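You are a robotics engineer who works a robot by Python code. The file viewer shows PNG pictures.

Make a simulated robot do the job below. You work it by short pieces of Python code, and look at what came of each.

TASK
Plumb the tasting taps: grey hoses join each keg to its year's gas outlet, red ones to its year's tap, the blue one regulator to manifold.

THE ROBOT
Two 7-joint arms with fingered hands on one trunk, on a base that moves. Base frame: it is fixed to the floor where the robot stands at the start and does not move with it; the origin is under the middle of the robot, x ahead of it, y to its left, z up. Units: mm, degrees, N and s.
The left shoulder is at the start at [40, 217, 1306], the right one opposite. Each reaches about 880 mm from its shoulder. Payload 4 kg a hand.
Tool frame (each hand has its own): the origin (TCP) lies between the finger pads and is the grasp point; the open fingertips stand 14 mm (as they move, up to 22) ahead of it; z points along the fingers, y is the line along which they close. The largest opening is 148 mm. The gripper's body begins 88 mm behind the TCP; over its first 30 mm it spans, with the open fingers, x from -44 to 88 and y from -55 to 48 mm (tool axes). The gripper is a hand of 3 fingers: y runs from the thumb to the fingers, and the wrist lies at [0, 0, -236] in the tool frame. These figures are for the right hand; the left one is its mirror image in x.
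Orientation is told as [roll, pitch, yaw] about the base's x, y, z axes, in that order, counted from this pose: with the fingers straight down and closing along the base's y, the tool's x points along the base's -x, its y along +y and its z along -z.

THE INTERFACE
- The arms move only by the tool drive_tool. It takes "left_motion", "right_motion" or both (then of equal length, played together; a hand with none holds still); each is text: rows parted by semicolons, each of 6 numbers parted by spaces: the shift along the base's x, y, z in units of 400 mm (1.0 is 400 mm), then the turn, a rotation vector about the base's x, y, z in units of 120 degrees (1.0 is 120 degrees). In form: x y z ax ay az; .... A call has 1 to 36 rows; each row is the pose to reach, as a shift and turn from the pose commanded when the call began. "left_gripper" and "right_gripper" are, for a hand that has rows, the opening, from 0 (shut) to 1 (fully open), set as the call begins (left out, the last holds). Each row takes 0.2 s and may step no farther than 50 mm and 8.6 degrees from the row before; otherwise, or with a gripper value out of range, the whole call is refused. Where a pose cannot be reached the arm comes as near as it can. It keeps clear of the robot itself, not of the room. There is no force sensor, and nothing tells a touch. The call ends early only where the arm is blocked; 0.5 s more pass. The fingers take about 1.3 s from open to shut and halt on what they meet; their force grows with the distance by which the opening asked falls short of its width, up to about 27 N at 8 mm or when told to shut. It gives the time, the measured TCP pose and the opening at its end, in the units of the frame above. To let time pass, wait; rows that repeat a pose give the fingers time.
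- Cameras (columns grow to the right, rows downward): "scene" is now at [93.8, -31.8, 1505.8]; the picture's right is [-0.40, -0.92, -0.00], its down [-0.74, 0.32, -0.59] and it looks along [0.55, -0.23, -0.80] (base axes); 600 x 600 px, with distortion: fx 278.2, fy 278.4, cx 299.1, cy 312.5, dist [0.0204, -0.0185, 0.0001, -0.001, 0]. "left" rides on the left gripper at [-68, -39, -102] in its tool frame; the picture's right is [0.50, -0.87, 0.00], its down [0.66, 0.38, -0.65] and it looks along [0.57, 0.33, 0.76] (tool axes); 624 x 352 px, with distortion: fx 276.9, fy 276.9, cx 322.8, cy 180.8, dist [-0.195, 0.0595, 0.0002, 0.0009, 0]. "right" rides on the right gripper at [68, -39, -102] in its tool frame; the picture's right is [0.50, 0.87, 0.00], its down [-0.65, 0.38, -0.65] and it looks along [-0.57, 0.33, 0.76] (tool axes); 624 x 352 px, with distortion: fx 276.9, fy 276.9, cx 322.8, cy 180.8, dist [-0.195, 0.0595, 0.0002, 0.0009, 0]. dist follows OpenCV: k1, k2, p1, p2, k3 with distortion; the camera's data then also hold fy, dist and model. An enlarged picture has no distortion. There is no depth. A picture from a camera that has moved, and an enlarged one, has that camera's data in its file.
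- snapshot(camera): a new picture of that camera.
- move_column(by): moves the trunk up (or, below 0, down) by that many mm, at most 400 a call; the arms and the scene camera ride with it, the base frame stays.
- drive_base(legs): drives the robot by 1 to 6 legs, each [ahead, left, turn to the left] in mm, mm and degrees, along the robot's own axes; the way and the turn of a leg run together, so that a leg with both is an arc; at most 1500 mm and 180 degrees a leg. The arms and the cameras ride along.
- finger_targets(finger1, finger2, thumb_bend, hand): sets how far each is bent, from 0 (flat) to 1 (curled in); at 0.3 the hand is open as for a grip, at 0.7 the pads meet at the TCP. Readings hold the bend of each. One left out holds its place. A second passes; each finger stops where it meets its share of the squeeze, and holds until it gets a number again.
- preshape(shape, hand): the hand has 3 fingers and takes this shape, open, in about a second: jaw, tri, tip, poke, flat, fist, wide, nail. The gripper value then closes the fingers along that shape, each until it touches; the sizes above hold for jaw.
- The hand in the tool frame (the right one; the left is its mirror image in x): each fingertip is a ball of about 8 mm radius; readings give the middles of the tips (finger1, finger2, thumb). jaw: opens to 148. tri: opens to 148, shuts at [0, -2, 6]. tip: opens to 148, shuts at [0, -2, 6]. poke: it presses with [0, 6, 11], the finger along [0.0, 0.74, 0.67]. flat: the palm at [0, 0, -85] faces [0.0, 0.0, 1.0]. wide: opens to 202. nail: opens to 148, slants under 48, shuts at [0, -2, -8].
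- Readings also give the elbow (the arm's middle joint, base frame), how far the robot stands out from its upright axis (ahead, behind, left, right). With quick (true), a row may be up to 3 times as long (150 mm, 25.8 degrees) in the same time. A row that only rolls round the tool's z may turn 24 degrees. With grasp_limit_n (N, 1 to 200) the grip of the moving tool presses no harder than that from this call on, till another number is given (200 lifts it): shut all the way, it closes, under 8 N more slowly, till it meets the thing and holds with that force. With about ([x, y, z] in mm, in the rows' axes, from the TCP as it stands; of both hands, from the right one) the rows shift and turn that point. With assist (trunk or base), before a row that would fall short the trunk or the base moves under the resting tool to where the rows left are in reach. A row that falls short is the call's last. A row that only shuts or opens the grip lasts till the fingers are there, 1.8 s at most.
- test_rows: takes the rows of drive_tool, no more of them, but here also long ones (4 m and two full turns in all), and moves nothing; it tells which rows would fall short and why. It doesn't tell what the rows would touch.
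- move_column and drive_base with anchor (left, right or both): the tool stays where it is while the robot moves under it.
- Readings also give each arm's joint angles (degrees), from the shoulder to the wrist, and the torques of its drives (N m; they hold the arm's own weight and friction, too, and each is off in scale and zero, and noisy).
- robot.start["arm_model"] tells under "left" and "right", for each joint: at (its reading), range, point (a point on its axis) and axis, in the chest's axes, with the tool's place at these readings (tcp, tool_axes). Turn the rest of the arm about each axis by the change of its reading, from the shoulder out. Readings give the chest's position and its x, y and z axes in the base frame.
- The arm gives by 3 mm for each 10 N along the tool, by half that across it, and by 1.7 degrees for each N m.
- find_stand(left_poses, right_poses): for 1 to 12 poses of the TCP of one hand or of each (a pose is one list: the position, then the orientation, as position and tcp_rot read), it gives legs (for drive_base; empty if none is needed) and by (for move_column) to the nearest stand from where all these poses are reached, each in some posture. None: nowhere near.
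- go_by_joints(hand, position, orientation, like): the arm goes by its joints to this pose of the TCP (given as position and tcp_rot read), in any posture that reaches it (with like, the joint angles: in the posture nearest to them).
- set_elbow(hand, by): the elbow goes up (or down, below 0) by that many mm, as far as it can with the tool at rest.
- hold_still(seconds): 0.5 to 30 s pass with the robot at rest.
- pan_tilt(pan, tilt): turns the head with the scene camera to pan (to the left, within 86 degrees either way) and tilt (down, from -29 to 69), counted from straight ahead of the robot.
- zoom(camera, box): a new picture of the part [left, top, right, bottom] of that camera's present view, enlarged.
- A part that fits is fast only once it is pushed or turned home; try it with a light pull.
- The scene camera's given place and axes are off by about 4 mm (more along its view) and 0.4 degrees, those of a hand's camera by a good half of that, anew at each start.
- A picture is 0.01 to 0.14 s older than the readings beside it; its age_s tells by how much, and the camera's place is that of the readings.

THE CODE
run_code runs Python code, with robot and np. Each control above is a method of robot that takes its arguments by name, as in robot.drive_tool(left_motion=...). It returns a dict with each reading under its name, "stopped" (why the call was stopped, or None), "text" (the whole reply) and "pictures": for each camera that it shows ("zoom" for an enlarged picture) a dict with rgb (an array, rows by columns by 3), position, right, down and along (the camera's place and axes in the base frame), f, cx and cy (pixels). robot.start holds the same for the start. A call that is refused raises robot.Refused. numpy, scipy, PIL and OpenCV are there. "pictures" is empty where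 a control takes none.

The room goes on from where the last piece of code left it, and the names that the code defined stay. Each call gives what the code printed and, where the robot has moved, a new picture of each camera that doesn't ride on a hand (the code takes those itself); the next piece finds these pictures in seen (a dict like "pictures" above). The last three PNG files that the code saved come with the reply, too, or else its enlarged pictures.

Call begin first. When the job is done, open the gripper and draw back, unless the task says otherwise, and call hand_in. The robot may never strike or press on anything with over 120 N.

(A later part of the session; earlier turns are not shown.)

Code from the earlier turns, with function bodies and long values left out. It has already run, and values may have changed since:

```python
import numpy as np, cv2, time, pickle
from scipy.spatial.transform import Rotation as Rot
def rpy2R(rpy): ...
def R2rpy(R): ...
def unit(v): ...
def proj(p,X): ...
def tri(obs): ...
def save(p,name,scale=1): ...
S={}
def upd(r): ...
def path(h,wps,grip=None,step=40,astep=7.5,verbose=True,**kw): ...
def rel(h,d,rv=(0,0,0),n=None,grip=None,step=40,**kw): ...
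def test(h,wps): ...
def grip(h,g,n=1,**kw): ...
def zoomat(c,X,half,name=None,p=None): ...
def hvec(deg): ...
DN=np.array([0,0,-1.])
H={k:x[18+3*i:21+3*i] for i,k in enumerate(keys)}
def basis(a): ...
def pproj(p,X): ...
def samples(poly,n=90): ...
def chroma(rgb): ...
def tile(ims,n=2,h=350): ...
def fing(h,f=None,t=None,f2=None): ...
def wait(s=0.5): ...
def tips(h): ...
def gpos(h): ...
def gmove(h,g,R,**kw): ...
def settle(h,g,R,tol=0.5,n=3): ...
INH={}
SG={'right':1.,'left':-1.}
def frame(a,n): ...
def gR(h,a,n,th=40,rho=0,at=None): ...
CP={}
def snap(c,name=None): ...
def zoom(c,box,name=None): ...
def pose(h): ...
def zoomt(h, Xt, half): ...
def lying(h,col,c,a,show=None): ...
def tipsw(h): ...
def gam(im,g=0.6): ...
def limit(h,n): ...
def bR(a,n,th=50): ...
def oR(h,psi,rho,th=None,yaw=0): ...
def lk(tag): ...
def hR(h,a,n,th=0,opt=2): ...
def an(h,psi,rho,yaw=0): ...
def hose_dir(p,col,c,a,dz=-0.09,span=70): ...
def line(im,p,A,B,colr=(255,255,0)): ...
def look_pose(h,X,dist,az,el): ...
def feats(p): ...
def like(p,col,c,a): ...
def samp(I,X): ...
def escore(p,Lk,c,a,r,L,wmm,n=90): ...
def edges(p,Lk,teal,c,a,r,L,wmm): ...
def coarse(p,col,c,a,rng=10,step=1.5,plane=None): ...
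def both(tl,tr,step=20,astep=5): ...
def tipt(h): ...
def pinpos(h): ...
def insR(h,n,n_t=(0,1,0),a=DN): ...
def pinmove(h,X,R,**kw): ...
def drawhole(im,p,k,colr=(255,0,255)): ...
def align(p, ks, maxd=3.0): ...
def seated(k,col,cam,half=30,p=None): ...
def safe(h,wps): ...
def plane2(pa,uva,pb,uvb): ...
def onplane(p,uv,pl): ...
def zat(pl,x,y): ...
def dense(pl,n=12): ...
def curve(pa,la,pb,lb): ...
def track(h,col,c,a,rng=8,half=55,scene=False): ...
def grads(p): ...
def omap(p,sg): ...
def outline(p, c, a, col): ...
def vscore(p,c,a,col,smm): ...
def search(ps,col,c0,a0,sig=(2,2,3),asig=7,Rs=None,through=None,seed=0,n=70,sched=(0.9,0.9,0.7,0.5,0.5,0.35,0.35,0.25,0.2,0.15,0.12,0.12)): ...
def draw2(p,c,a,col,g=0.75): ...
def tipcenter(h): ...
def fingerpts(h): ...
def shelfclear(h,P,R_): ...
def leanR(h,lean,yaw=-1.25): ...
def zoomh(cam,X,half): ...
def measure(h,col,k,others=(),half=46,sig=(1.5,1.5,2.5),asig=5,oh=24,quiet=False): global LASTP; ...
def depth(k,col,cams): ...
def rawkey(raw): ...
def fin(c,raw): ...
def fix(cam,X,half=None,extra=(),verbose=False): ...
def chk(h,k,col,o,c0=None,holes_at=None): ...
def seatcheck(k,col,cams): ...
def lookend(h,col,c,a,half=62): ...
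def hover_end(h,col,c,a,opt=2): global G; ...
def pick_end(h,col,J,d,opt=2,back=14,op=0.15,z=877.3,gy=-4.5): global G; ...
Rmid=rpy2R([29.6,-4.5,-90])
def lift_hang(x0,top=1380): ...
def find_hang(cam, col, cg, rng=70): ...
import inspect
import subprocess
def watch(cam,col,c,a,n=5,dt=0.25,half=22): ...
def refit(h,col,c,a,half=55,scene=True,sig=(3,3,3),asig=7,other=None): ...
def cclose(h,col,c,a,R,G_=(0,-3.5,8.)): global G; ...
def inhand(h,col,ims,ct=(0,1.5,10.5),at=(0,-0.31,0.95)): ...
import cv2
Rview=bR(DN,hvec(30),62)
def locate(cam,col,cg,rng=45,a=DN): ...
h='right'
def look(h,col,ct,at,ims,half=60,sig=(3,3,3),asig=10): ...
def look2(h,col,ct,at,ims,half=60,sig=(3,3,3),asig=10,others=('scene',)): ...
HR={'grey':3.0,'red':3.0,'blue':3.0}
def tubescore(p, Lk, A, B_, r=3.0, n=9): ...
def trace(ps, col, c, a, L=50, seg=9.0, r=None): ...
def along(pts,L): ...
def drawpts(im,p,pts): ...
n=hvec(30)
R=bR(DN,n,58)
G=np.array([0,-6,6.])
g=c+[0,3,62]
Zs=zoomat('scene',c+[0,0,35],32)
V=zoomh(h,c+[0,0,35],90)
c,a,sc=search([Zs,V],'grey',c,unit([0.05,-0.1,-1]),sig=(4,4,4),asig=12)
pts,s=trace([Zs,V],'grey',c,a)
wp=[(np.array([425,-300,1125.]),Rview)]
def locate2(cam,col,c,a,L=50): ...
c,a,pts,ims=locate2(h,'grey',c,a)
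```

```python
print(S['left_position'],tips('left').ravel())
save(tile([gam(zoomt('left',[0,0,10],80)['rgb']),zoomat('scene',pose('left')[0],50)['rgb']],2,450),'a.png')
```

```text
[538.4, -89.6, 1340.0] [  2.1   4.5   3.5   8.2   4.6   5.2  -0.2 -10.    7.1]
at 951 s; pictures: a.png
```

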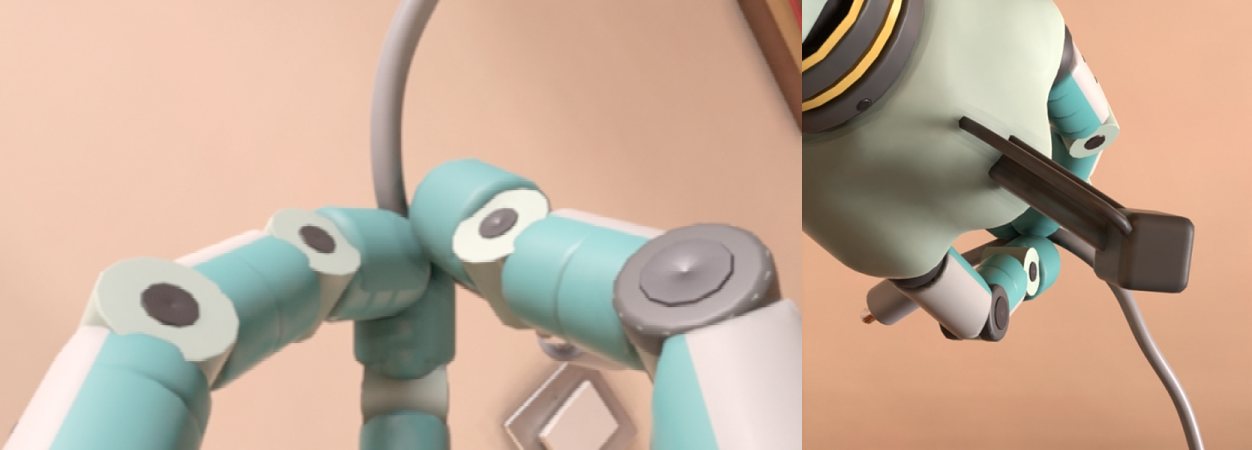

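```python
def vgrasp(h,col,c,a,pts,L,n,th=58):
    global G
    g,d=along(pts,L); d=unit(d+DN); G=np.array([0,-6,6.]); R=bR(d,n,th); off=g-c
    wp=[(g-70*n+[0,0,10]-R@G,R),(g-30*n-R@G,R)]; safe(h,wp+[(g-R@G,R)]); path(h,wp,grip=0.4,step=20,verbose=False); wait(2.5)
    c1,a1,im,s=refit(h,col,c,a,half=75,scene=False,sig=(3,3,1.5),asig=4); ims=list(im)
    if s>25 and np.linalg.norm(c1-c)<10: c=c1
    gmove(h,c+off,R,step=8,verbose=False); wait(2)
    V=zoomt(h,G+[0,-10,15],70); im=drawpts(gam(V['rgb']),V,pts-pts[0]+c-a*20.7); ims.append(drawpts(im,V,[gpos(h)]))
    print('err',gpos(h)-c-off)
    return c,R,ims
c,R,ims=vgrasp(h,'grey',c,a,pts,50,hvec(30)); save(tile(ims,2,400),'a.png')
```

```text
plug [ 535.97 -175.09 1010.85] [ 0.02 -0.16 -0.99] [47.4] tool [ -7.08 -22.28  69.88] [-0.1  -0.64  0.76]
err [-0.13  0.18 -0.55]
at 959 s; pictures: scene, a.png
```

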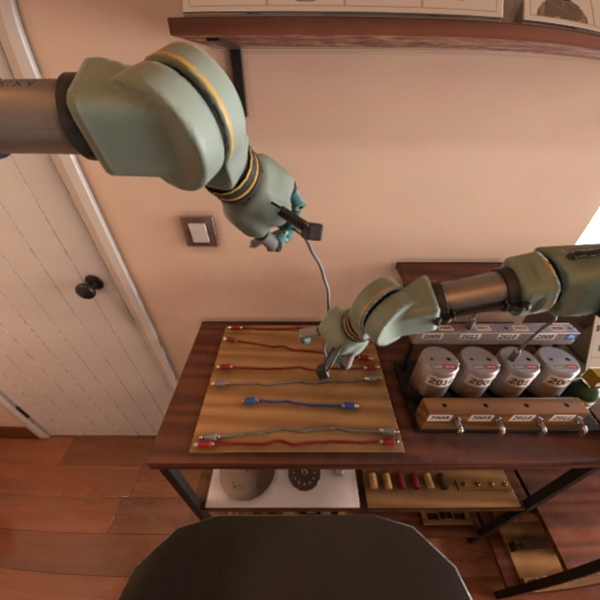

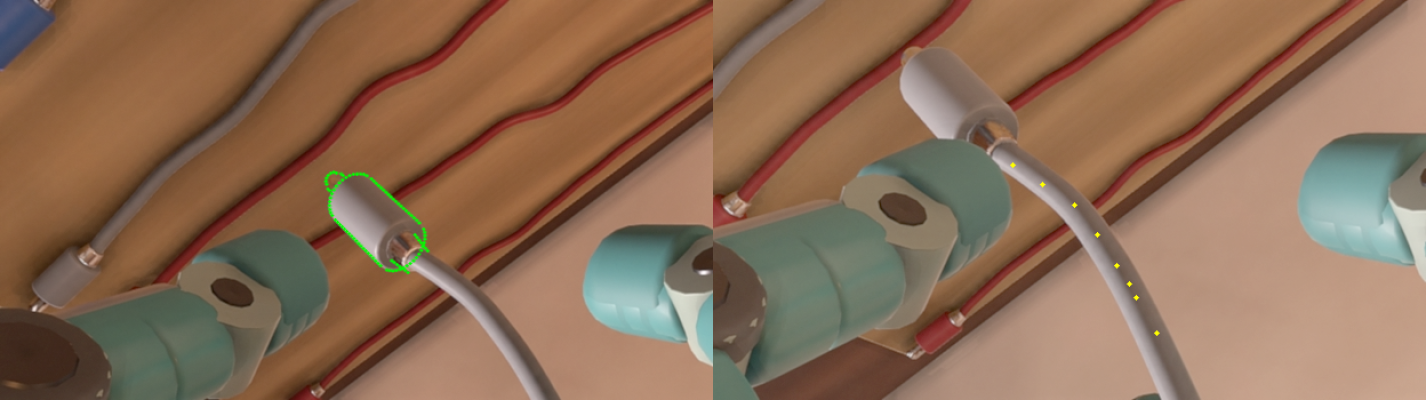

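```python
def vclose(h):
    fing(h,0.66,0.60); fing(h,0.71,None); fing(h,None,0.665); fing(h,None,0.70); wait(1)
    print('tips',tips(h).ravel(),S[h+'_bend'])
vclose(h); wait(1)
def findplug(h,col,c,a,ims,rng=14,others=('scene',),half=60):
    V=zoomh(h,c,half); c=coarse(V,col,c,a,rng,1.5); ps=[V]+[zoomh(o,c,22 if o=='scene' else 30) for o in others]
    c,a,sc=search([V],col,c,a,sig=(3,3,3),asig=14)
    if others: c,a,sc=search(ps,col,c,a,sig=(2,2,2),asig=8)
    P,R_=V['tcp']; INH[h]=(R_.T@(c-P),R_.T@a)
    print('plug',c,a,[float(s) for s in sc],'tool',INH[h]); ims+=[draw2(p,c,a,col) for p in ps]
    return c,a
ims=[]; c,a=findplug(h,'grey',c+[8,4,0],a,ims,rng=22,others=(),half=70); ims.append(zoomat('scene',gpos(h),40)['rgb']); ims.append(gam(snap(h)['rgb'])); save(tile(ims,2,400),'a.png')
```

```text
tips [  7.1   5.6   4.9  -7.6   4.5   6.   -0.1 -12.5   6.8] [0.69, 0.7, 0.69]
plug [ 550.98 -163.46 1015.92] [ 0.3  -0.04 -0.95] [51.5] tool (array([ -4.98, -27.23,  59.73]), array([-0.14, -0.38,  0.91]))
at 965 s; pictures: scene, a.png
```

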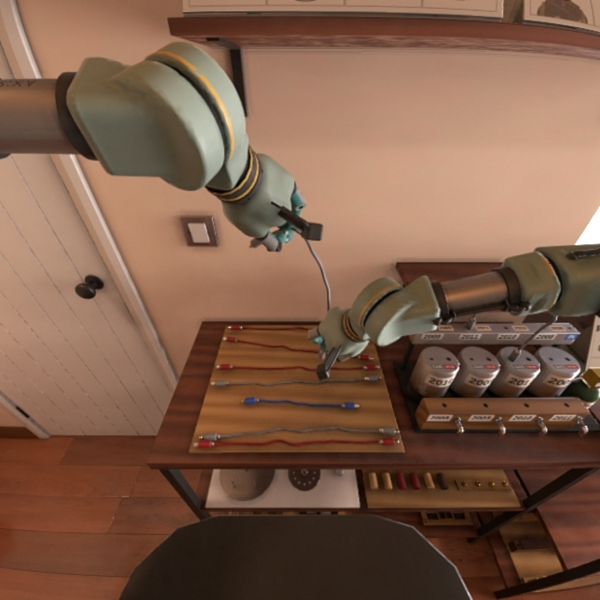

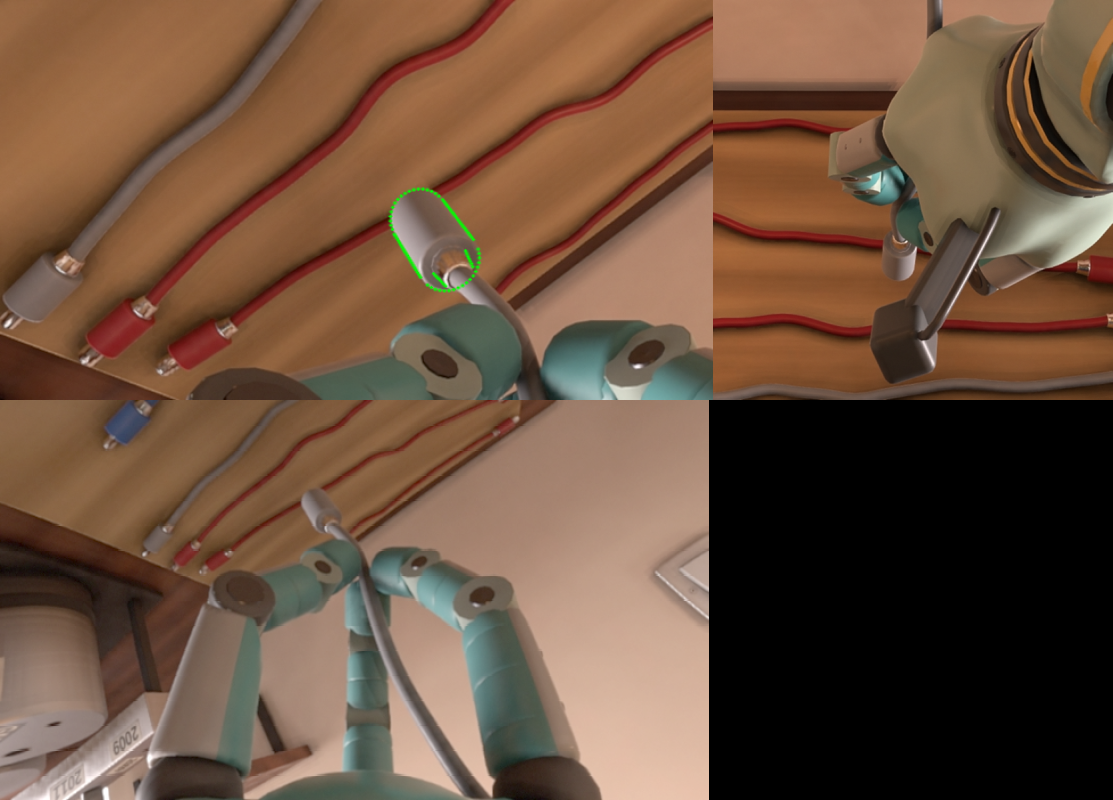

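```python
Rr=bR(DN,hvec(70),62); Pr=np.array([500,-270,1230.])
safe('right',[(Pr,Rr)])
p0,R0r=pose('right'); Rh=Rot.from_rotvec(0.45*Rot.from_matrix(Rr@R0r.T).as_rotvec()).as_matrix()@R0r
both((np.array([515,-70,1280.]),Rmid),(p0+(Pr-p0)*0.45,Rh),step=14,astep=4)
both((np.array([530,-105,1130.]),rpy2R([0,0,-90])),(Pr,Rr),step=14,astep=4); wait(1)
ims=[]; P,R_=pose(h); c,a=findplug(h,'grey',P+R_@INH[h][0],R_@INH[h][1],ims,rng=16); print(tips(h).ravel())
ims.append(zoomat('scene',[500,-170,1200],130)['rgb']); save(tile(ims,3,400),'a.png')
```

```text
left at [ 513.3  -71.2 1278.8] err [-1.7 -1.2 -1.2] 0.6 q [ 130.   20. -105.  108.  121.  -86.  113.] elbow [ 321.  214. 1517.]
right at [ 518.3 -213.6 1147.8] err [-0.97 -2.1   0.42] 0.3 q [ 113.   43. -110.  118.  101.  -59.   44.] elbow [ 296. -547. 1397.]
left at [ 530.3 -106.3 1131.1] err [ 0.3 -1.3  1.1] 0.2 q [ 110.    8. -109.   79.  142.  -94.   95.] elbow [ 390.  137. 1413.]
right at [ 500.6 -268.6 1230.3] err [0.6 1.4 0.3] 0.5 q [ 118.   49. -103.  104.  141.  -79.    3.] elbow [ 264. -574. 1411.]
plug [ 502.58 -262.36 1160.89] [ 0.05  0.09 -0.99] [29.3, 49.7] tool (array([  2.01, -28.3 ,  65.15]), array([-0.01, -0.38,  0.93]))
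[  6.7   5.6   6.   -7.5   4.2   5.6  -0.1 -12.5   6.8]
at 971 s; pictures: scene, a.png
```

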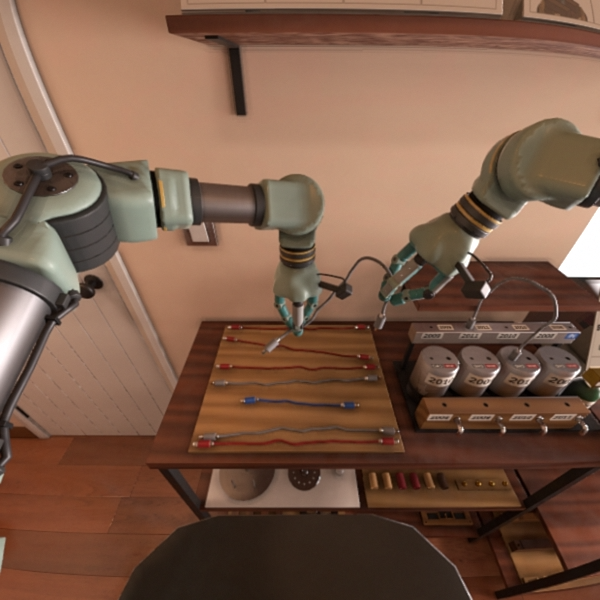

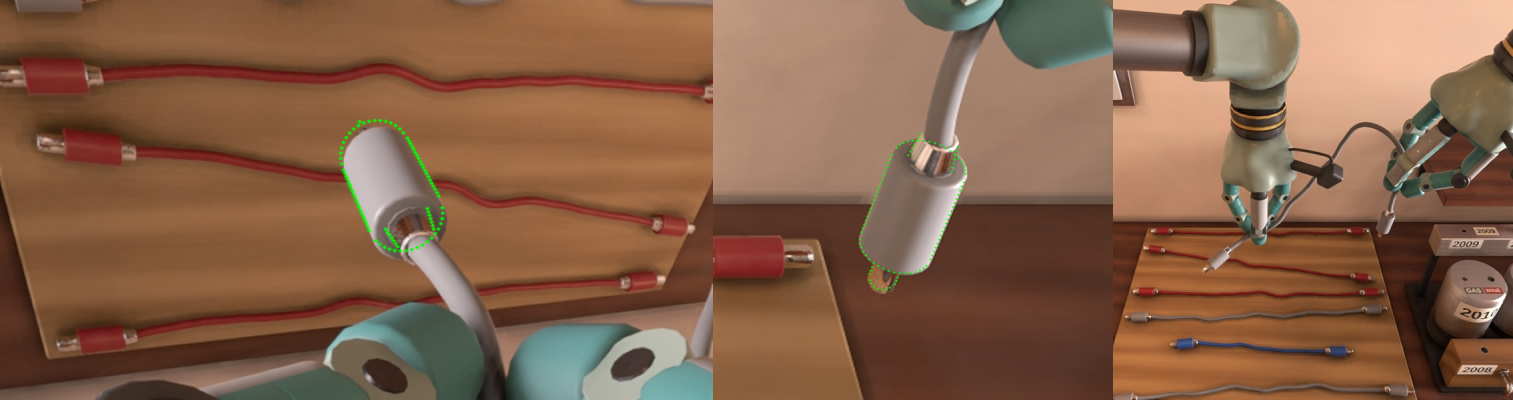

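```python
grip('left',0.3,3); wait(0.5); rel('left',[0,35,15],n=5)
RviewL=bR(DN,hvec(-35),62); wp=[(np.array([415,-10,1150.]),RviewL)]; safe('left',wp); path('left',wp,grip=0.45,step=20); wait(10)
print(tips('right').ravel())
save(tile([zoomat('scene',[520,-170,1150],110)['rgb'],gam(snap('left')['rgb'])],2,500),'a.png')
```

```text
left at [ 417.1   -9.7 1149.9] rpy [  28.1    0.1 -124.8] err [ 2.1  0.3 -0.1] 0.2 gap 67.0
[  6.9   6.6   5.8  -7.5   4.2   5.6   0.  -12.7   7.9]
at 989 s; pictures: scene, a.png
```

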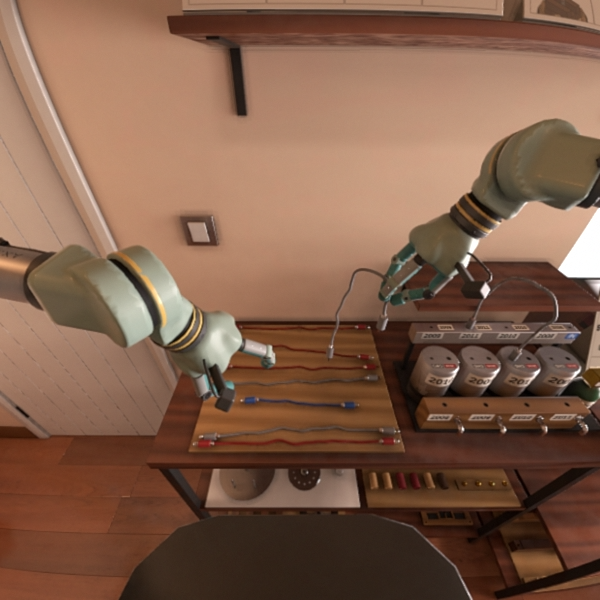

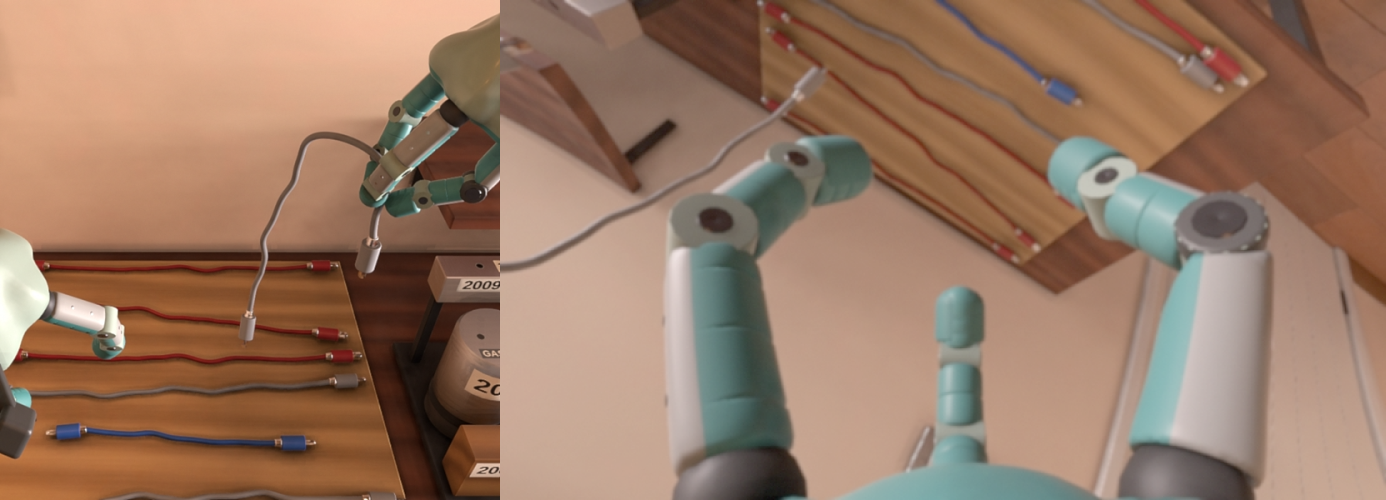

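```python
pl=snap('left'); X,res=tri([(seen['scene'],(331,351)),(pl,((809-500)*352/500,83*352/500))]); print(X,res)
c,a,ims,s=locate('left','grey',X,rng=15)
c,a,pts,ims=locate2('left','grey',c,a,L=25); print(along(pts,13))
save(tile(ims,2,500),'a.png')
n=hvec(-45); G=np.array([0,-6,6.]); g,d=along(pts,13); R=bR(d,n,58); print(test('left',[(g-70*n-R@G,R),(g-R@G,R)]))
```

```text
[ 579.96 -185.33  986.29] [2.01 2.01]
located [ 582.58 -187.78  985.24] [-0.35  0.1  -0.93] [44.5, 47.0] t 6.0 3.9080302715301514
plug [ 582.17 -187.53  985.5 ] [-0.4   0.12 -0.91] [43.6, 48.9] trace 1.71 [[8.3, -2.5, 18.8], [9.7, -3.6, 27.6], [10.2, -3.2, 36.6], [10.0, -3.6, 45.6], [9.8, -4.8, 54.5]]
(array([ 591.24, -190.63, 1009.2 ]), array([-0.12,  0.07, -0.99]))
every row is in reach
left fingertips at the last pose, as now bent (base frame): [[582.0, -233.0, 1021.0], [633.0, -181.0, 1018.0], [567.0, -168.0, 994.0]]
at 989 s; pictures: scene, a.png
```

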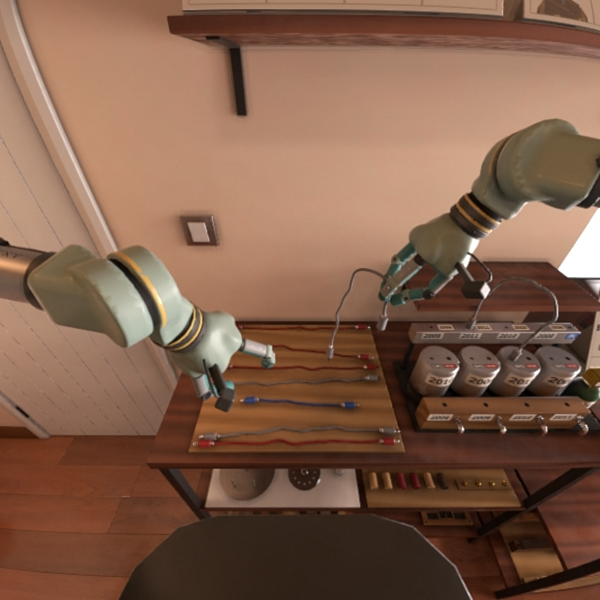

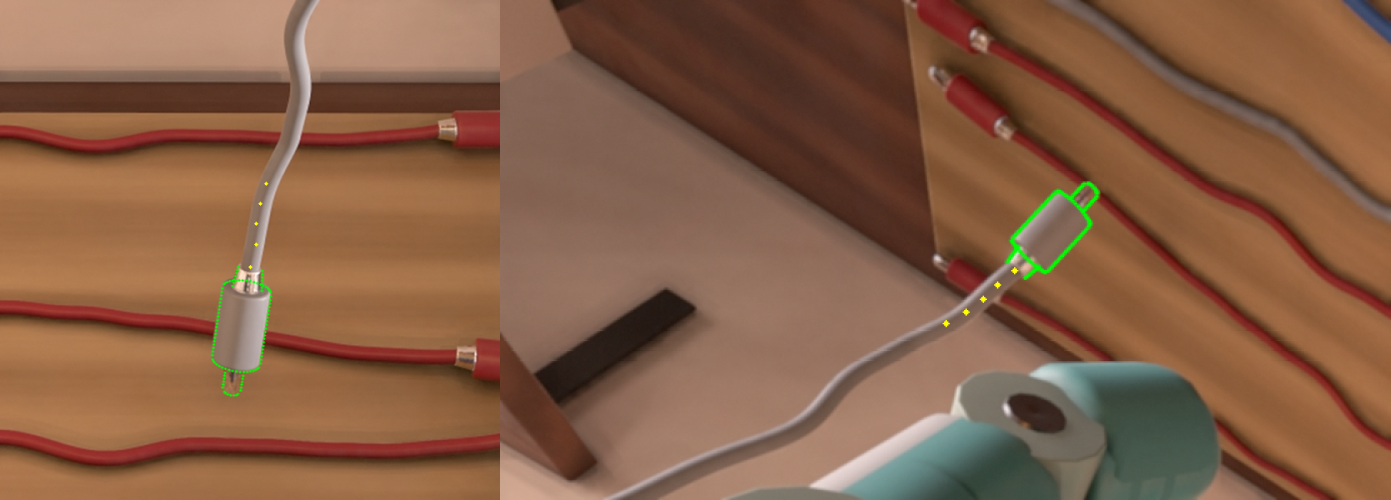

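```python
h='left'
c,R,ims=vgrasp(h,'grey',c,a,pts,13,hvec(-45)); save(tile(ims,2,400),'a.png')
```

```text
plug [ 578.68 -185.32  985.23] [-0.44  0.14 -0.89] [47.3] tool [-4.25  0.48 34.36] [-0.21 -0.78  0.59]
err [-0.39 -0.69 -0.13]
at 998 s; pictures: scene, a.png
```

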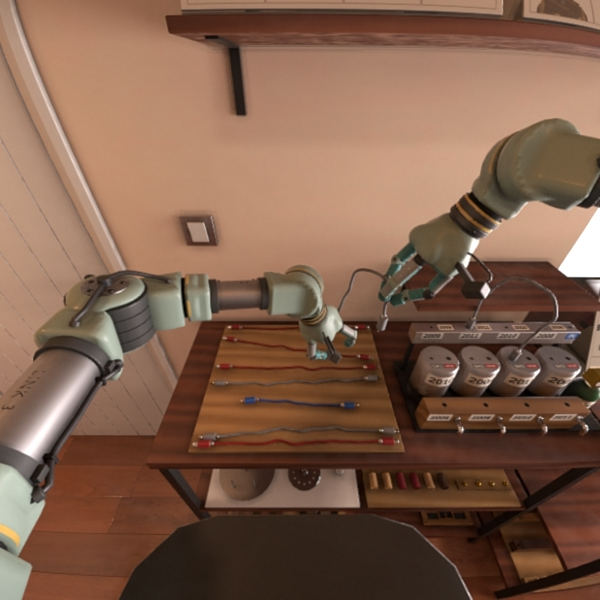

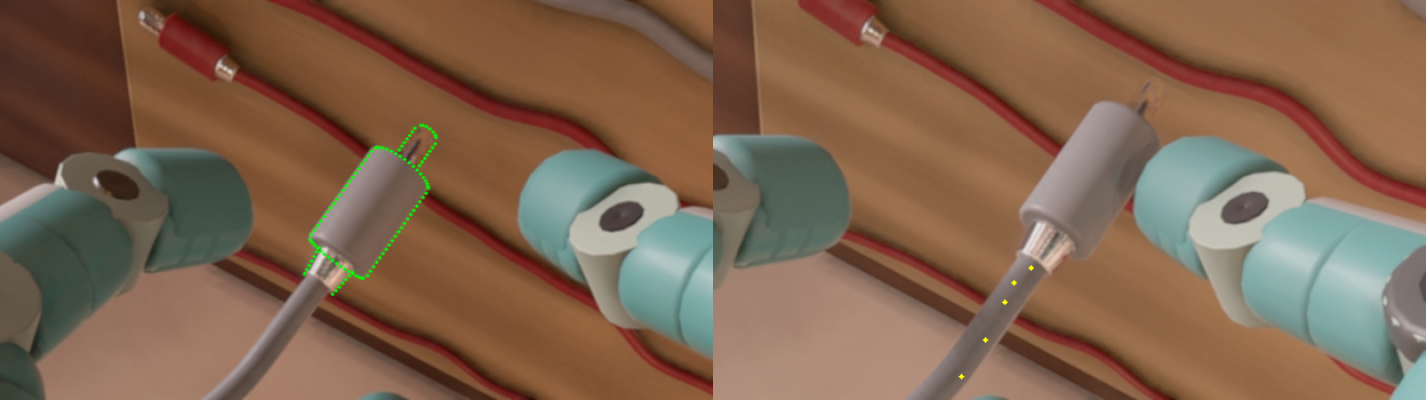

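```python
ims=[]; c,a=findplug(h,'grey',c,a,[],rng=6,others=(),half=60)
e=c-a*25.0-gpos(h); print(e)
rel(h,e*0.7,n=2); wait(1.5)
vclose(h); P,R_=pose(h)
c,a=findplug(h,'grey',P+R_@np.array([0,-13,30]),R_@unit([0,-0.4,0.9]),ims,rng=10,others=(),half=60)
ims.append(zoomat('scene',gpos(h),35)['rgb']); ims.append(gam(zoomh('right',gpos(h),45)['rgb'])); save(tile(ims,2,400),'a.png')
```

```text
plug [ 578.83 -185.59  985.4 ] [-0.45  0.1  -0.89] [41.7] tool (array([ -2.92, -24.57,  22.71]), array([-0.22, -0.77,  0.6 ]))
[ 2.78  0.95 -1.25]
tips [ -7.2   7.3   6.3   7.4   5.    6.3  -0.1 -10.5   6.7] [0.69, 0.7, 0.7]
plug [ 593.35 -200.59  984.49] [-0.07 -0.33 -0.94] [41.7] tool (array([-6.23, -8.96, 32.16]), array([-0.26, -0.29,  0.92]))
at 1007 s; pictures: scene, a.png
```

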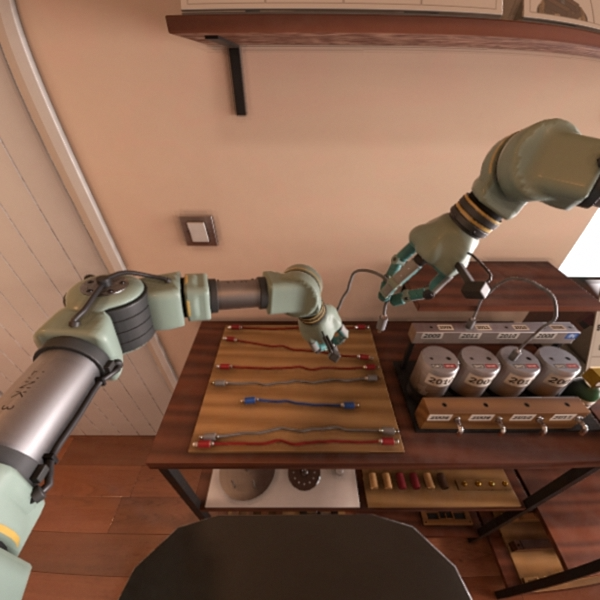

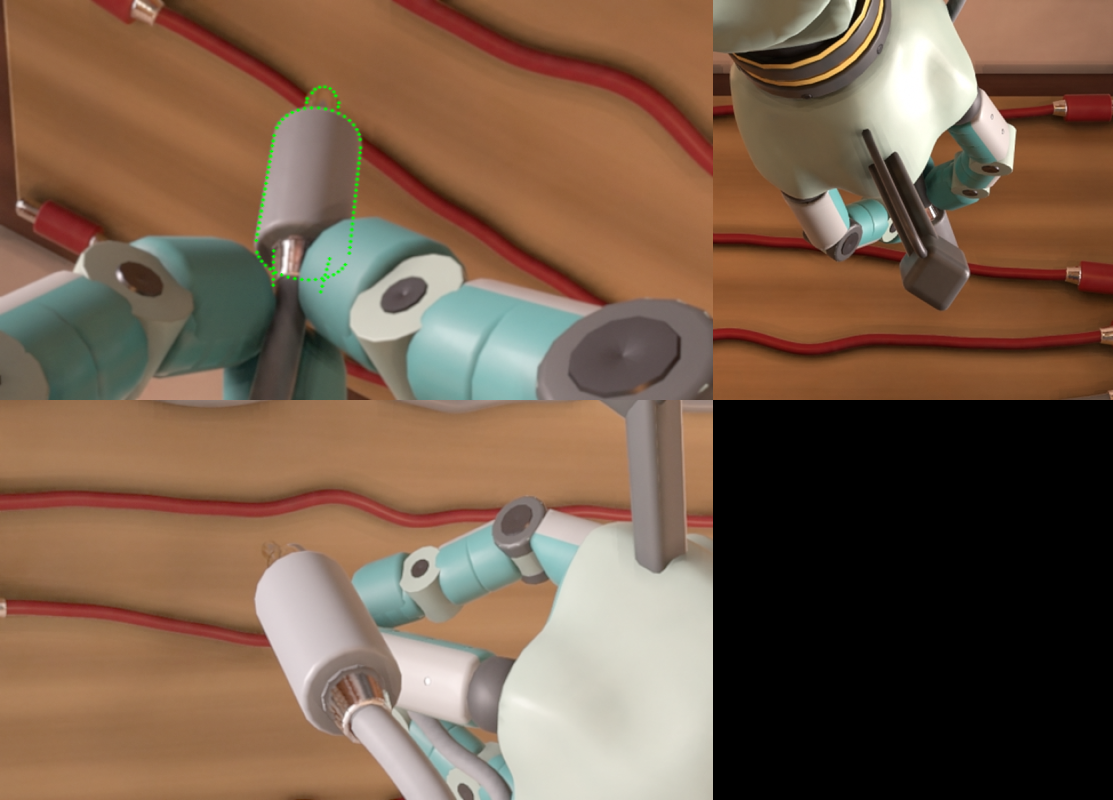

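```python
Rl=insR('left',hvec(-45)); Rr=insR('right',hvec(50)); print(R2rpy(Rl),R2rpy(Rr))
tl=(np.array([545,-10,1190.]),Rl); tr=(np.array([540,-215,1335.]),Rr)
safe('left',[tl]); safe('right',[tr])
both(tl,tr,step=14,astep=4)
print({k:v for k,v in S.items() if 'base' in k})
```

```text
[  17.4    15.04 -130.35] [ 22.14   0.72 -39.71]
left at [ 543.4   -9.2 1190.1] err [-1.6  0.8  0.1] 0.4 q [ 116.   27. -104.  106.  116.  -92.   65.] elbow [ 354.  255. 1435.]
right at [ 536.9 -215.3 1334.4] err [-3.1 -0.3 -0.6] 0.5 q [ 132.   31. -109.   87.  151.  -88.   27.] elbow [ 282. -483. 1506.]
{}
at 1012 s; pictures: scene
```

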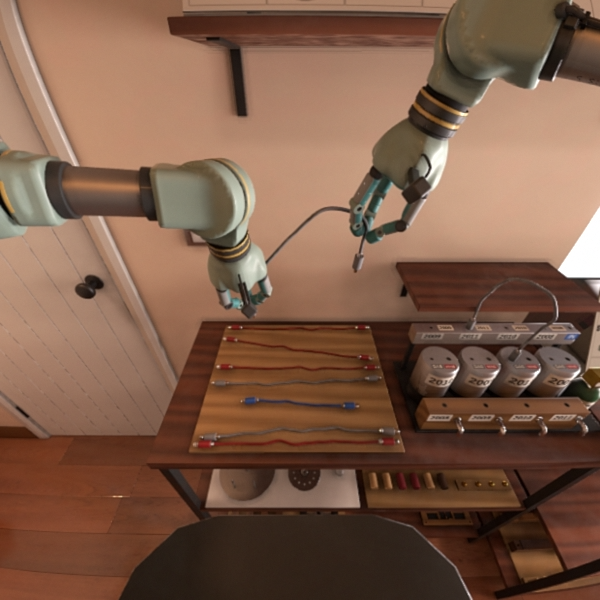

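```python
print([k for k in S.keys()])
r=upd(robot.drive_base(legs=[[-35,-412,0.9]])); print(r['text'][:900]); wait(1)
```

```text
['stopped', 't', 'left_position', 'left_tcp_rot', 'left_finger_gap', 'left_shape', 'left_bend', 'left_fingertips', 'left_joint angles', 'left_joint torques', 'left_elbow', 'right_position', 'right_tcp_rot', 'right_finger_gap', 'right_shape', 'right_bend', 'right_fingertips', 'right_joint angles', 'right_joint torques', 'right_elbow', 'trunk travel left (down, up)', 'robot x, y, heading', 'stands out', 'chest position', 'chest axes', 'head pan, tilt', 'arm_model', 'text', "right joints allow a turn about the tool's z of", "left joints allow a turn about the tool's z of", 'right hand out of reach, approached as far as the arm can', 'left hand out of reach, approached as far as the arm can']
t: 1022.6
left_position: [502.3, -420.0, 1190.0]
left_tcp_rot: [17.3, 14.9, -130.1]
left_finger_gap: 4.6
left_shape: fingers
left_bend: [0.69, 0.7, 0.7]
left_fingertips: [[-7.2, 7.3, 6.3], [6.7, 3.9, 6.5], [-0.1, -10.5, 6.7]]
left_joint angles: [115.7, 27.0, -103.6, 106.5, 116.5, -92.5, 65.0]
left_joint torques: [15.84, -1.04, 6.64, -0.11, -0.16, 0.22, 0.3]
left_elbow: [310.6, -156.4, 1436.0]
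right_position: [500.1, -627.4, 1334.3]
right_tcp_rot: [22.1, 0.6, -39.3]
right_finger_gap: 5.0
right_shape: fingers
right_bend: [0.69, 0.7, 0.69]
right_fingertips: [[6.9, 6.6, 5.8], [-7.8, 4.1, 6.5], [0.0, -12.7, 7.9]]
right_joint angles: [132.1, 31.4, -109.2, 87.1, 151.0, -88.4, 26.6]
right_joint torques: [17.04, -2.04, 5.45, -1.74, 0.25, 0.21, 0.08]
right_elbow: [245.1, -898.5, 1507.8]
trunk travel left (down, up): [-465.0, 41.0]
robot x, y, heading: [-41.3, -510.5, -0.2]
stands out: [583.0, 276.
at 1024 s; pictures: scene
```

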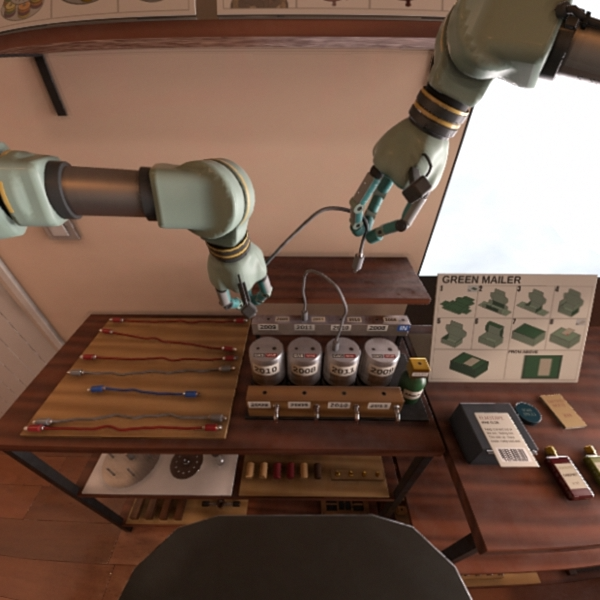

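```python
X=np.array([560,-570,1130.])
Zs=zoomat('scene',X,60); Vl=snap('left'); Vr=snap('right')
save(tile([Zs['rgb'],gam(Vl['rgb']),gam(Vr['rgb'])],3,450),'a.png')
c11=H['M2011']+[0,0,13.2]; 
Vr2=zoomh('right',X,150)
pts,s=trace([Zs,Vr],'grey',c11,DN,L=380); print(s,pts[::3].round())
save(tile([drawpts(gam(p['rgb']),p,pts) for p in (Zs,Vr)],2,500),'b.png')
```

```text
1.5408808355834591 [[ 617. -537. 1068.]
 [ 628. -536. 1092.]
 [ 623. -532. 1118.]
 [ 615. -533. 1143.]
 [ 604. -533. 1168.]
 [ 592. -538. 1192.]
 [ 574. -550. 1207.]
 [ 553. -566. 1212.]
 [ 532. -582. 1210.]
 [ 507. -592. 1212.]
 [ 484. -602. 1205.]
 [ 458. -601. 1211.]
 [ 436. -600. 1225.]
 [ 415. -601. 1242.]
 [ 393. -602. 1258.]]
at 1024 s; pictures: b.png
```

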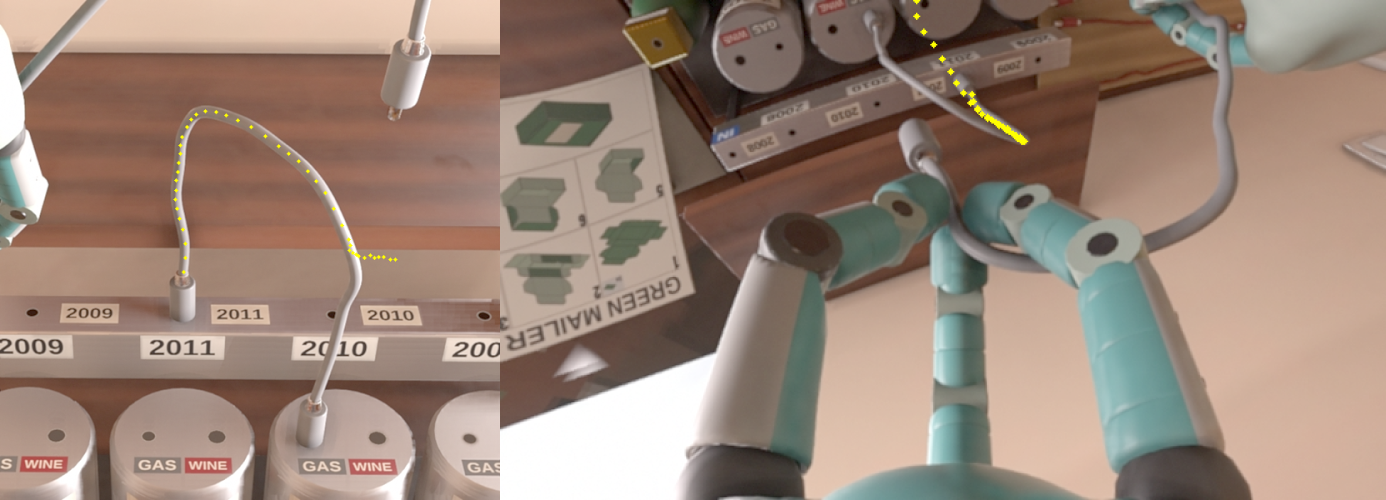

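```python
def remeasure(h,col,ims,others=('scene',),rng=10):
    P,R_=pose(h); return findplug(h,col,P+R_@INH[h][0],R_@INH[h][1],ims,rng=rng,others=others)
ims=[]; remeasure('left','grey',ims); remeasure('right','grey',ims)
Rl=insR('left',hvec(-45)); Rr=insR('right',hvec(45))
def pinpose(h,X,R): return (np.array(X)-R@tipt(h),R)
tr1=pinpose('right',H['M2010']+[-22,-15,210],Rr); tl1=pinpose('left',H['G2010']+[-15,0,140],Rl)
tr2=pinpose('right',H['M2010']+[-20,-10,70],Rr); tl2=pinpose('left',H['G2010']+[0,0,50],Rl)
tr3=pinpose('right',H['M2010']+[0,0,-11],Rr); tl3=pinpose('left',H['G2010']+[0,0,-20],Rl)
print(tr1[0],tr2[0],tl2[0]); print(test('left',[tl1,tl2,tl3])); print(test('right',[tr1,tr2,tr3]))
save(tile(ims,2,300),'a.png')
```

```text
plug [ 509.33 -421.64 1155.48] [ 0.15 -0.1  -0.98] [32.9, -12.3] tool (array([-6.48, -5.21, 34.48]), array([-0.23, -0.11,  0.97]))
plug [ 509.47 -625.99 1265.58] [ 0.14  0.06 -0.99] [48.8, 57.8] tool (array([ -7.01, -17.53,  67.4 ]), array([-0.08, -0.25,  0.96]))
[ 592.15 -644.8  1337.81] [ 594.15 -639.8  1197.81] [ 539.14 -422.63 1118.36]
every row is in reach
left fingertips at the last pose, as now bent (base frame): [[541.0, -432.0, 1041.0], [548.0, -420.0, 1044.0], [533.0, -415.0, 1040.0]]
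every row is in reach
right fingertips at the last pose, as now bent (base frame): [[614.0, -619.0, 1113.0], [622.0, -630.0, 1111.0], [606.0, -636.0, 1105.0]]
at 1024 s; pictures: scene, a.png
```

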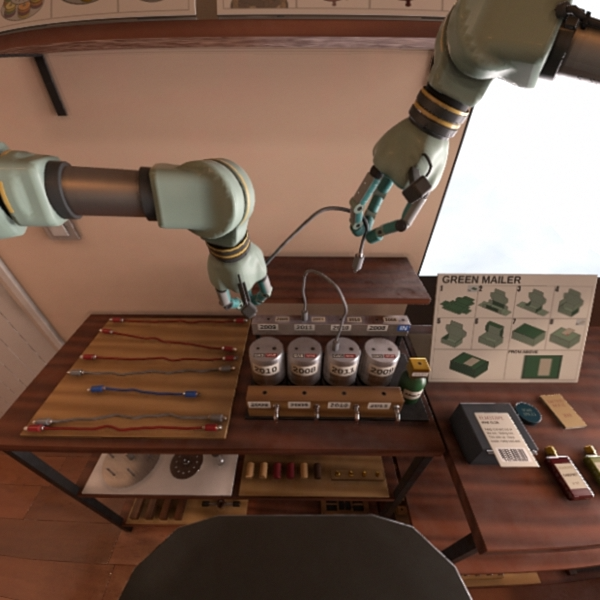

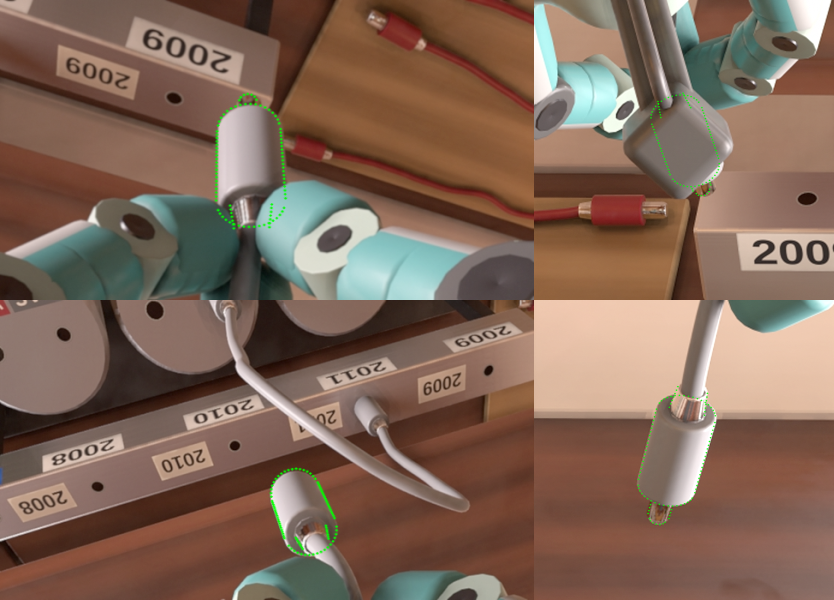

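```python
tr1=pinpose('right',H['M2010']+[-35,-15,170],Rr); tl1=pinpose('left',H['G2010']+[-15,0,115],Rl)
both(tl1,tr1,step=14,astep=4); both(tl2,tr2,step=10,astep=4); wait(1.5)
ims=[]; remeasure('left','grey',ims); remeasure('right','grey',ims)
print(pinpos('left')-H['G2010'],pinpos('right')-H['M2010'])
ims.append(zoomat('scene',[560,-530,1150],110)['rgb'])
save(tile(ims,2,330),'a.png')
```

```text
left at [ 525.3 -423.7 1181.5] err [ 1.16 -1.07 -1.86] 0.4 q [ 114.   20. -105.   91.  128. -100.   55.] elbow [ 330. -198. 1435.]
right at [ 579.8 -645.9 1296.9] err [ 0.65 -1.1  -0.91] 0.4 q [ 118.   22. -103.   59.  154. -107.   25.] elbow [ 307. -836. 1456.]
left at [ 539.7 -421.9 1119.7] err [0.56 0.73 1.34] 0.5 q [ 107.   20. -107.   91.  120.  -95.   55.] elbow [ 342. -197. 1394.]
right at [ 592.7 -639.3 1196.9] err [-1.45  0.5  -0.91] 0.5 q [ 109.   23. -102.   65.  142.  -96.   23.] elbow [ 326. -852. 1401.]
plug [ 538.22 -421.45 1086.34] [ 0.04 -0.04 -1.  ] [28.4, 35.2] tool (array([-7.27, -4.15, 31.63]), array([-0.23, -0.06,  0.97]))
plug [ 598.29 -637.74 1128.46] [ 0.07  0.05 -1.  ] [46.0, 55.1] tool (array([ -7.93, -12.09,  67.67]), array([-0.1 , -0.16,  0.98]))
[-0.34 -1.8  53.42] [-15.11  -5.77  70.72]
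at 1031 s; pictures: scene, a.png
```

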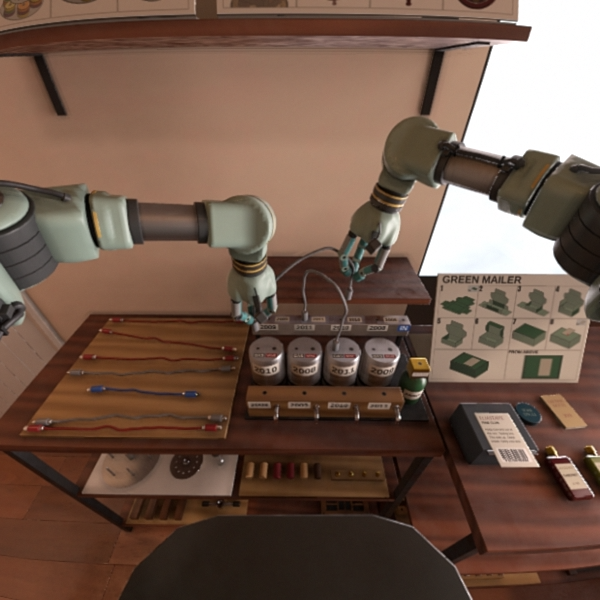

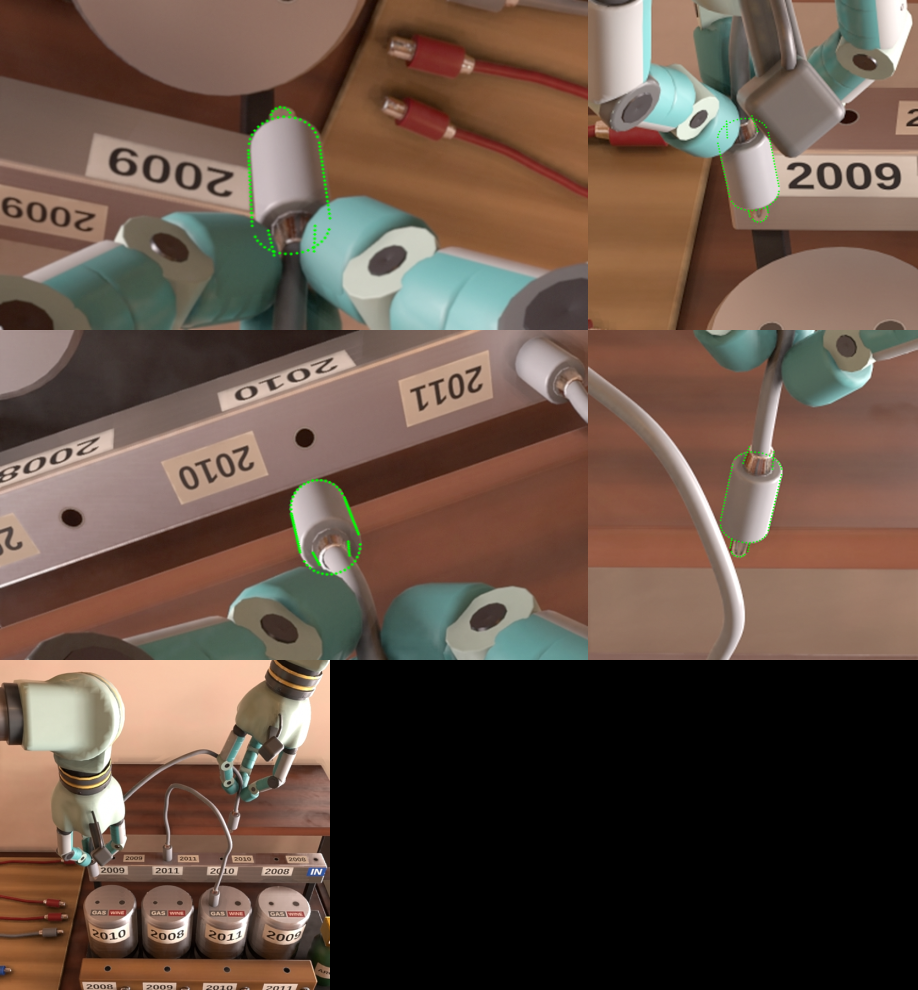

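```python
def meas(h,col,k,others=('scene',),half=52,sig=(2,2,2.5),asig=5,dofix=True):
    ct,at=INH[h]; P,R_=pose(h); c=P+R_@ct
    if dofix:
        nf=[fix(h,H[k]+[-10,0,0],110)]+[fix(o,H[k]+([0,0,0] if o=='scene' else [-30,-60*SG[o],0]),45 if o=='scene' else 75) for o in others]
    else: nf=None
    V=zoomt(h,ct+9*at,half); P,R_=V['tcp']; c=P+R_@ct; a=R_@at; ps=[V]
    for o in others: ps.append(zoomh(o,c+a*10,16 if o=='scene' else 26))
    c,a,sc=search(ps,col,c,a,sig=sig,asig=asig)
    if sum(sc)>15: INH[h]=(R_.T@(c-P),R_.T@a)
    else: print('WEAK FIT')
    CP[h]=(P,R_,list(S[h+'_position']))
    e=c+24.2*a-H[k]
    print(k,'pin-hole',e,'lean',np.degrees(a[:2]),'in hand',INH[h][0],INH[h][1],'sc',[round(float(s)) for s in sc],'holes',nf,'tq',S[h+'_joint torques'][:4])
    return e,a,[drawhole(draw2(p,c,a,col),p,k) for p in ps]
h='left'; k='G2010'
Rl=insR(h,hvec(-45)); pinmove(h,H[k]+[0,0,14],Rl,step=10,verbose=False); wait(1)
e,a,ims=meas(h,'grey',k)
rel(h,[-e[0],-e[1],5-e[2]],n=3); wait(1)
e,a,im=meas(h,'grey',k); ims+=im
save(tile(ims,2,400),'a.png')
```

```text
G2010 pin-hole [ 0.46  0.79 13.86] lean [-0.44  0.49] in hand [-6.69 -5.11 33.06] [-0.23 -0.07  0.97] sc [34, 37] holes [3, 4] tq [17.58, 0.87, 6.48, 0.38]
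G2010 pin-hole [-0.11  0.4   3.75] lean [-1.34  0.43] in hand [-6.03 -5.03 34.46] [-0.24 -0.08  0.97] sc [34, 39] holes [3, 3] tq [17.93, 0.67, 6.76, 0.09]
at 1035 s; pictures: scene, a.png
```

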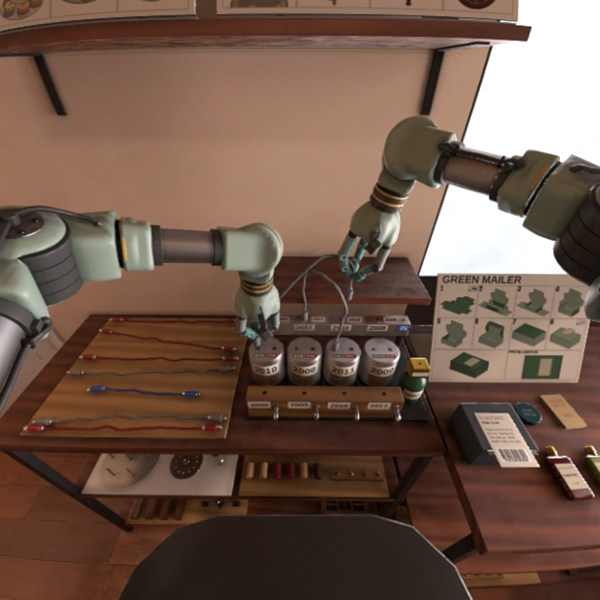

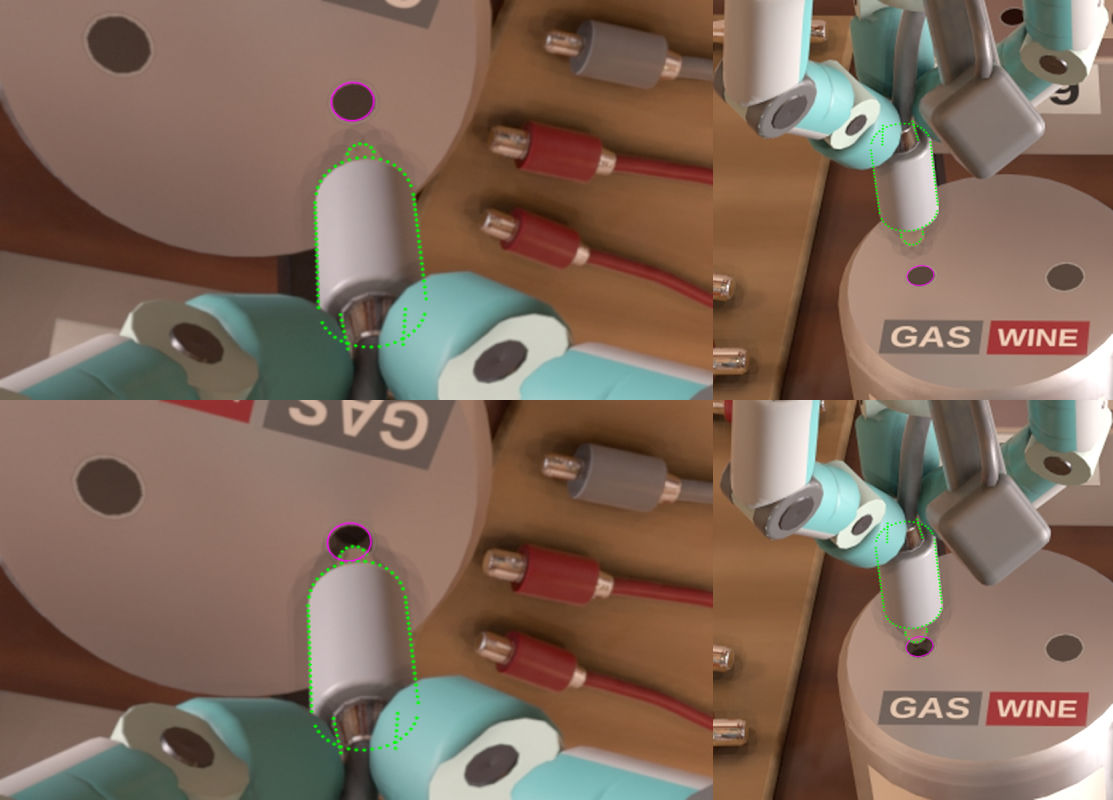

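```python
ims=[]
for dz in (6,4,4):
    rel(h,[0,0,-dz],n=3); wait(0.5); e,a,im=meas(h,'grey',k); ims+=im; print('tcp',S[h+'_position'],tips(h).ravel())
save(tile(ims,2,300),'a.png')
```

```text
G2010 pin-hole [ 0.07 -0.06 -2.04] lean [0.6  0.33] in hand [-6.49 -4.86 33.99] [-0.22 -0.06  0.97] sc [30, 35] holes [3, 2] tq [16.99, -0.04, 6.22, 0.47]
tcp [538.6, -422.7, 1065.9] [ -7.2   7.3   6.3   6.7   3.9   6.5  -0.1 -10.5   6.7]
G2010 pin-hole [ 1.68  0.17 -4.38] lean [2.92 0.62] in hand [-7.03 -5.08 33.26] [-0.19 -0.04  0.98] sc [33, 35] holes [3, 2] tq [14.94, 0.0, 5.65, 0.35]
tcp [540.7, -422.4, 1062.9] [ -7.2   7.3   6.3   6.7   3.9   6.5  -0.1 -10.5   6.7]
G2010 pin-hole [ 1.48  0.24 -6.41] lean [1.55 2.33] in hand [-6.9  -5.87 32.3 ] [-0.19 -0.07  0.98] sc [30, 27] holes [3, 2] tq [14.68, -0.04, 5.0, 0.78]
tcp [541.4, -423.6, 1060.9] [ -7.2   7.3   6.3   7.    4.8   6.1  -0.1 -10.5   6.7]
at 1040 s; pictures: scene, a.png
```

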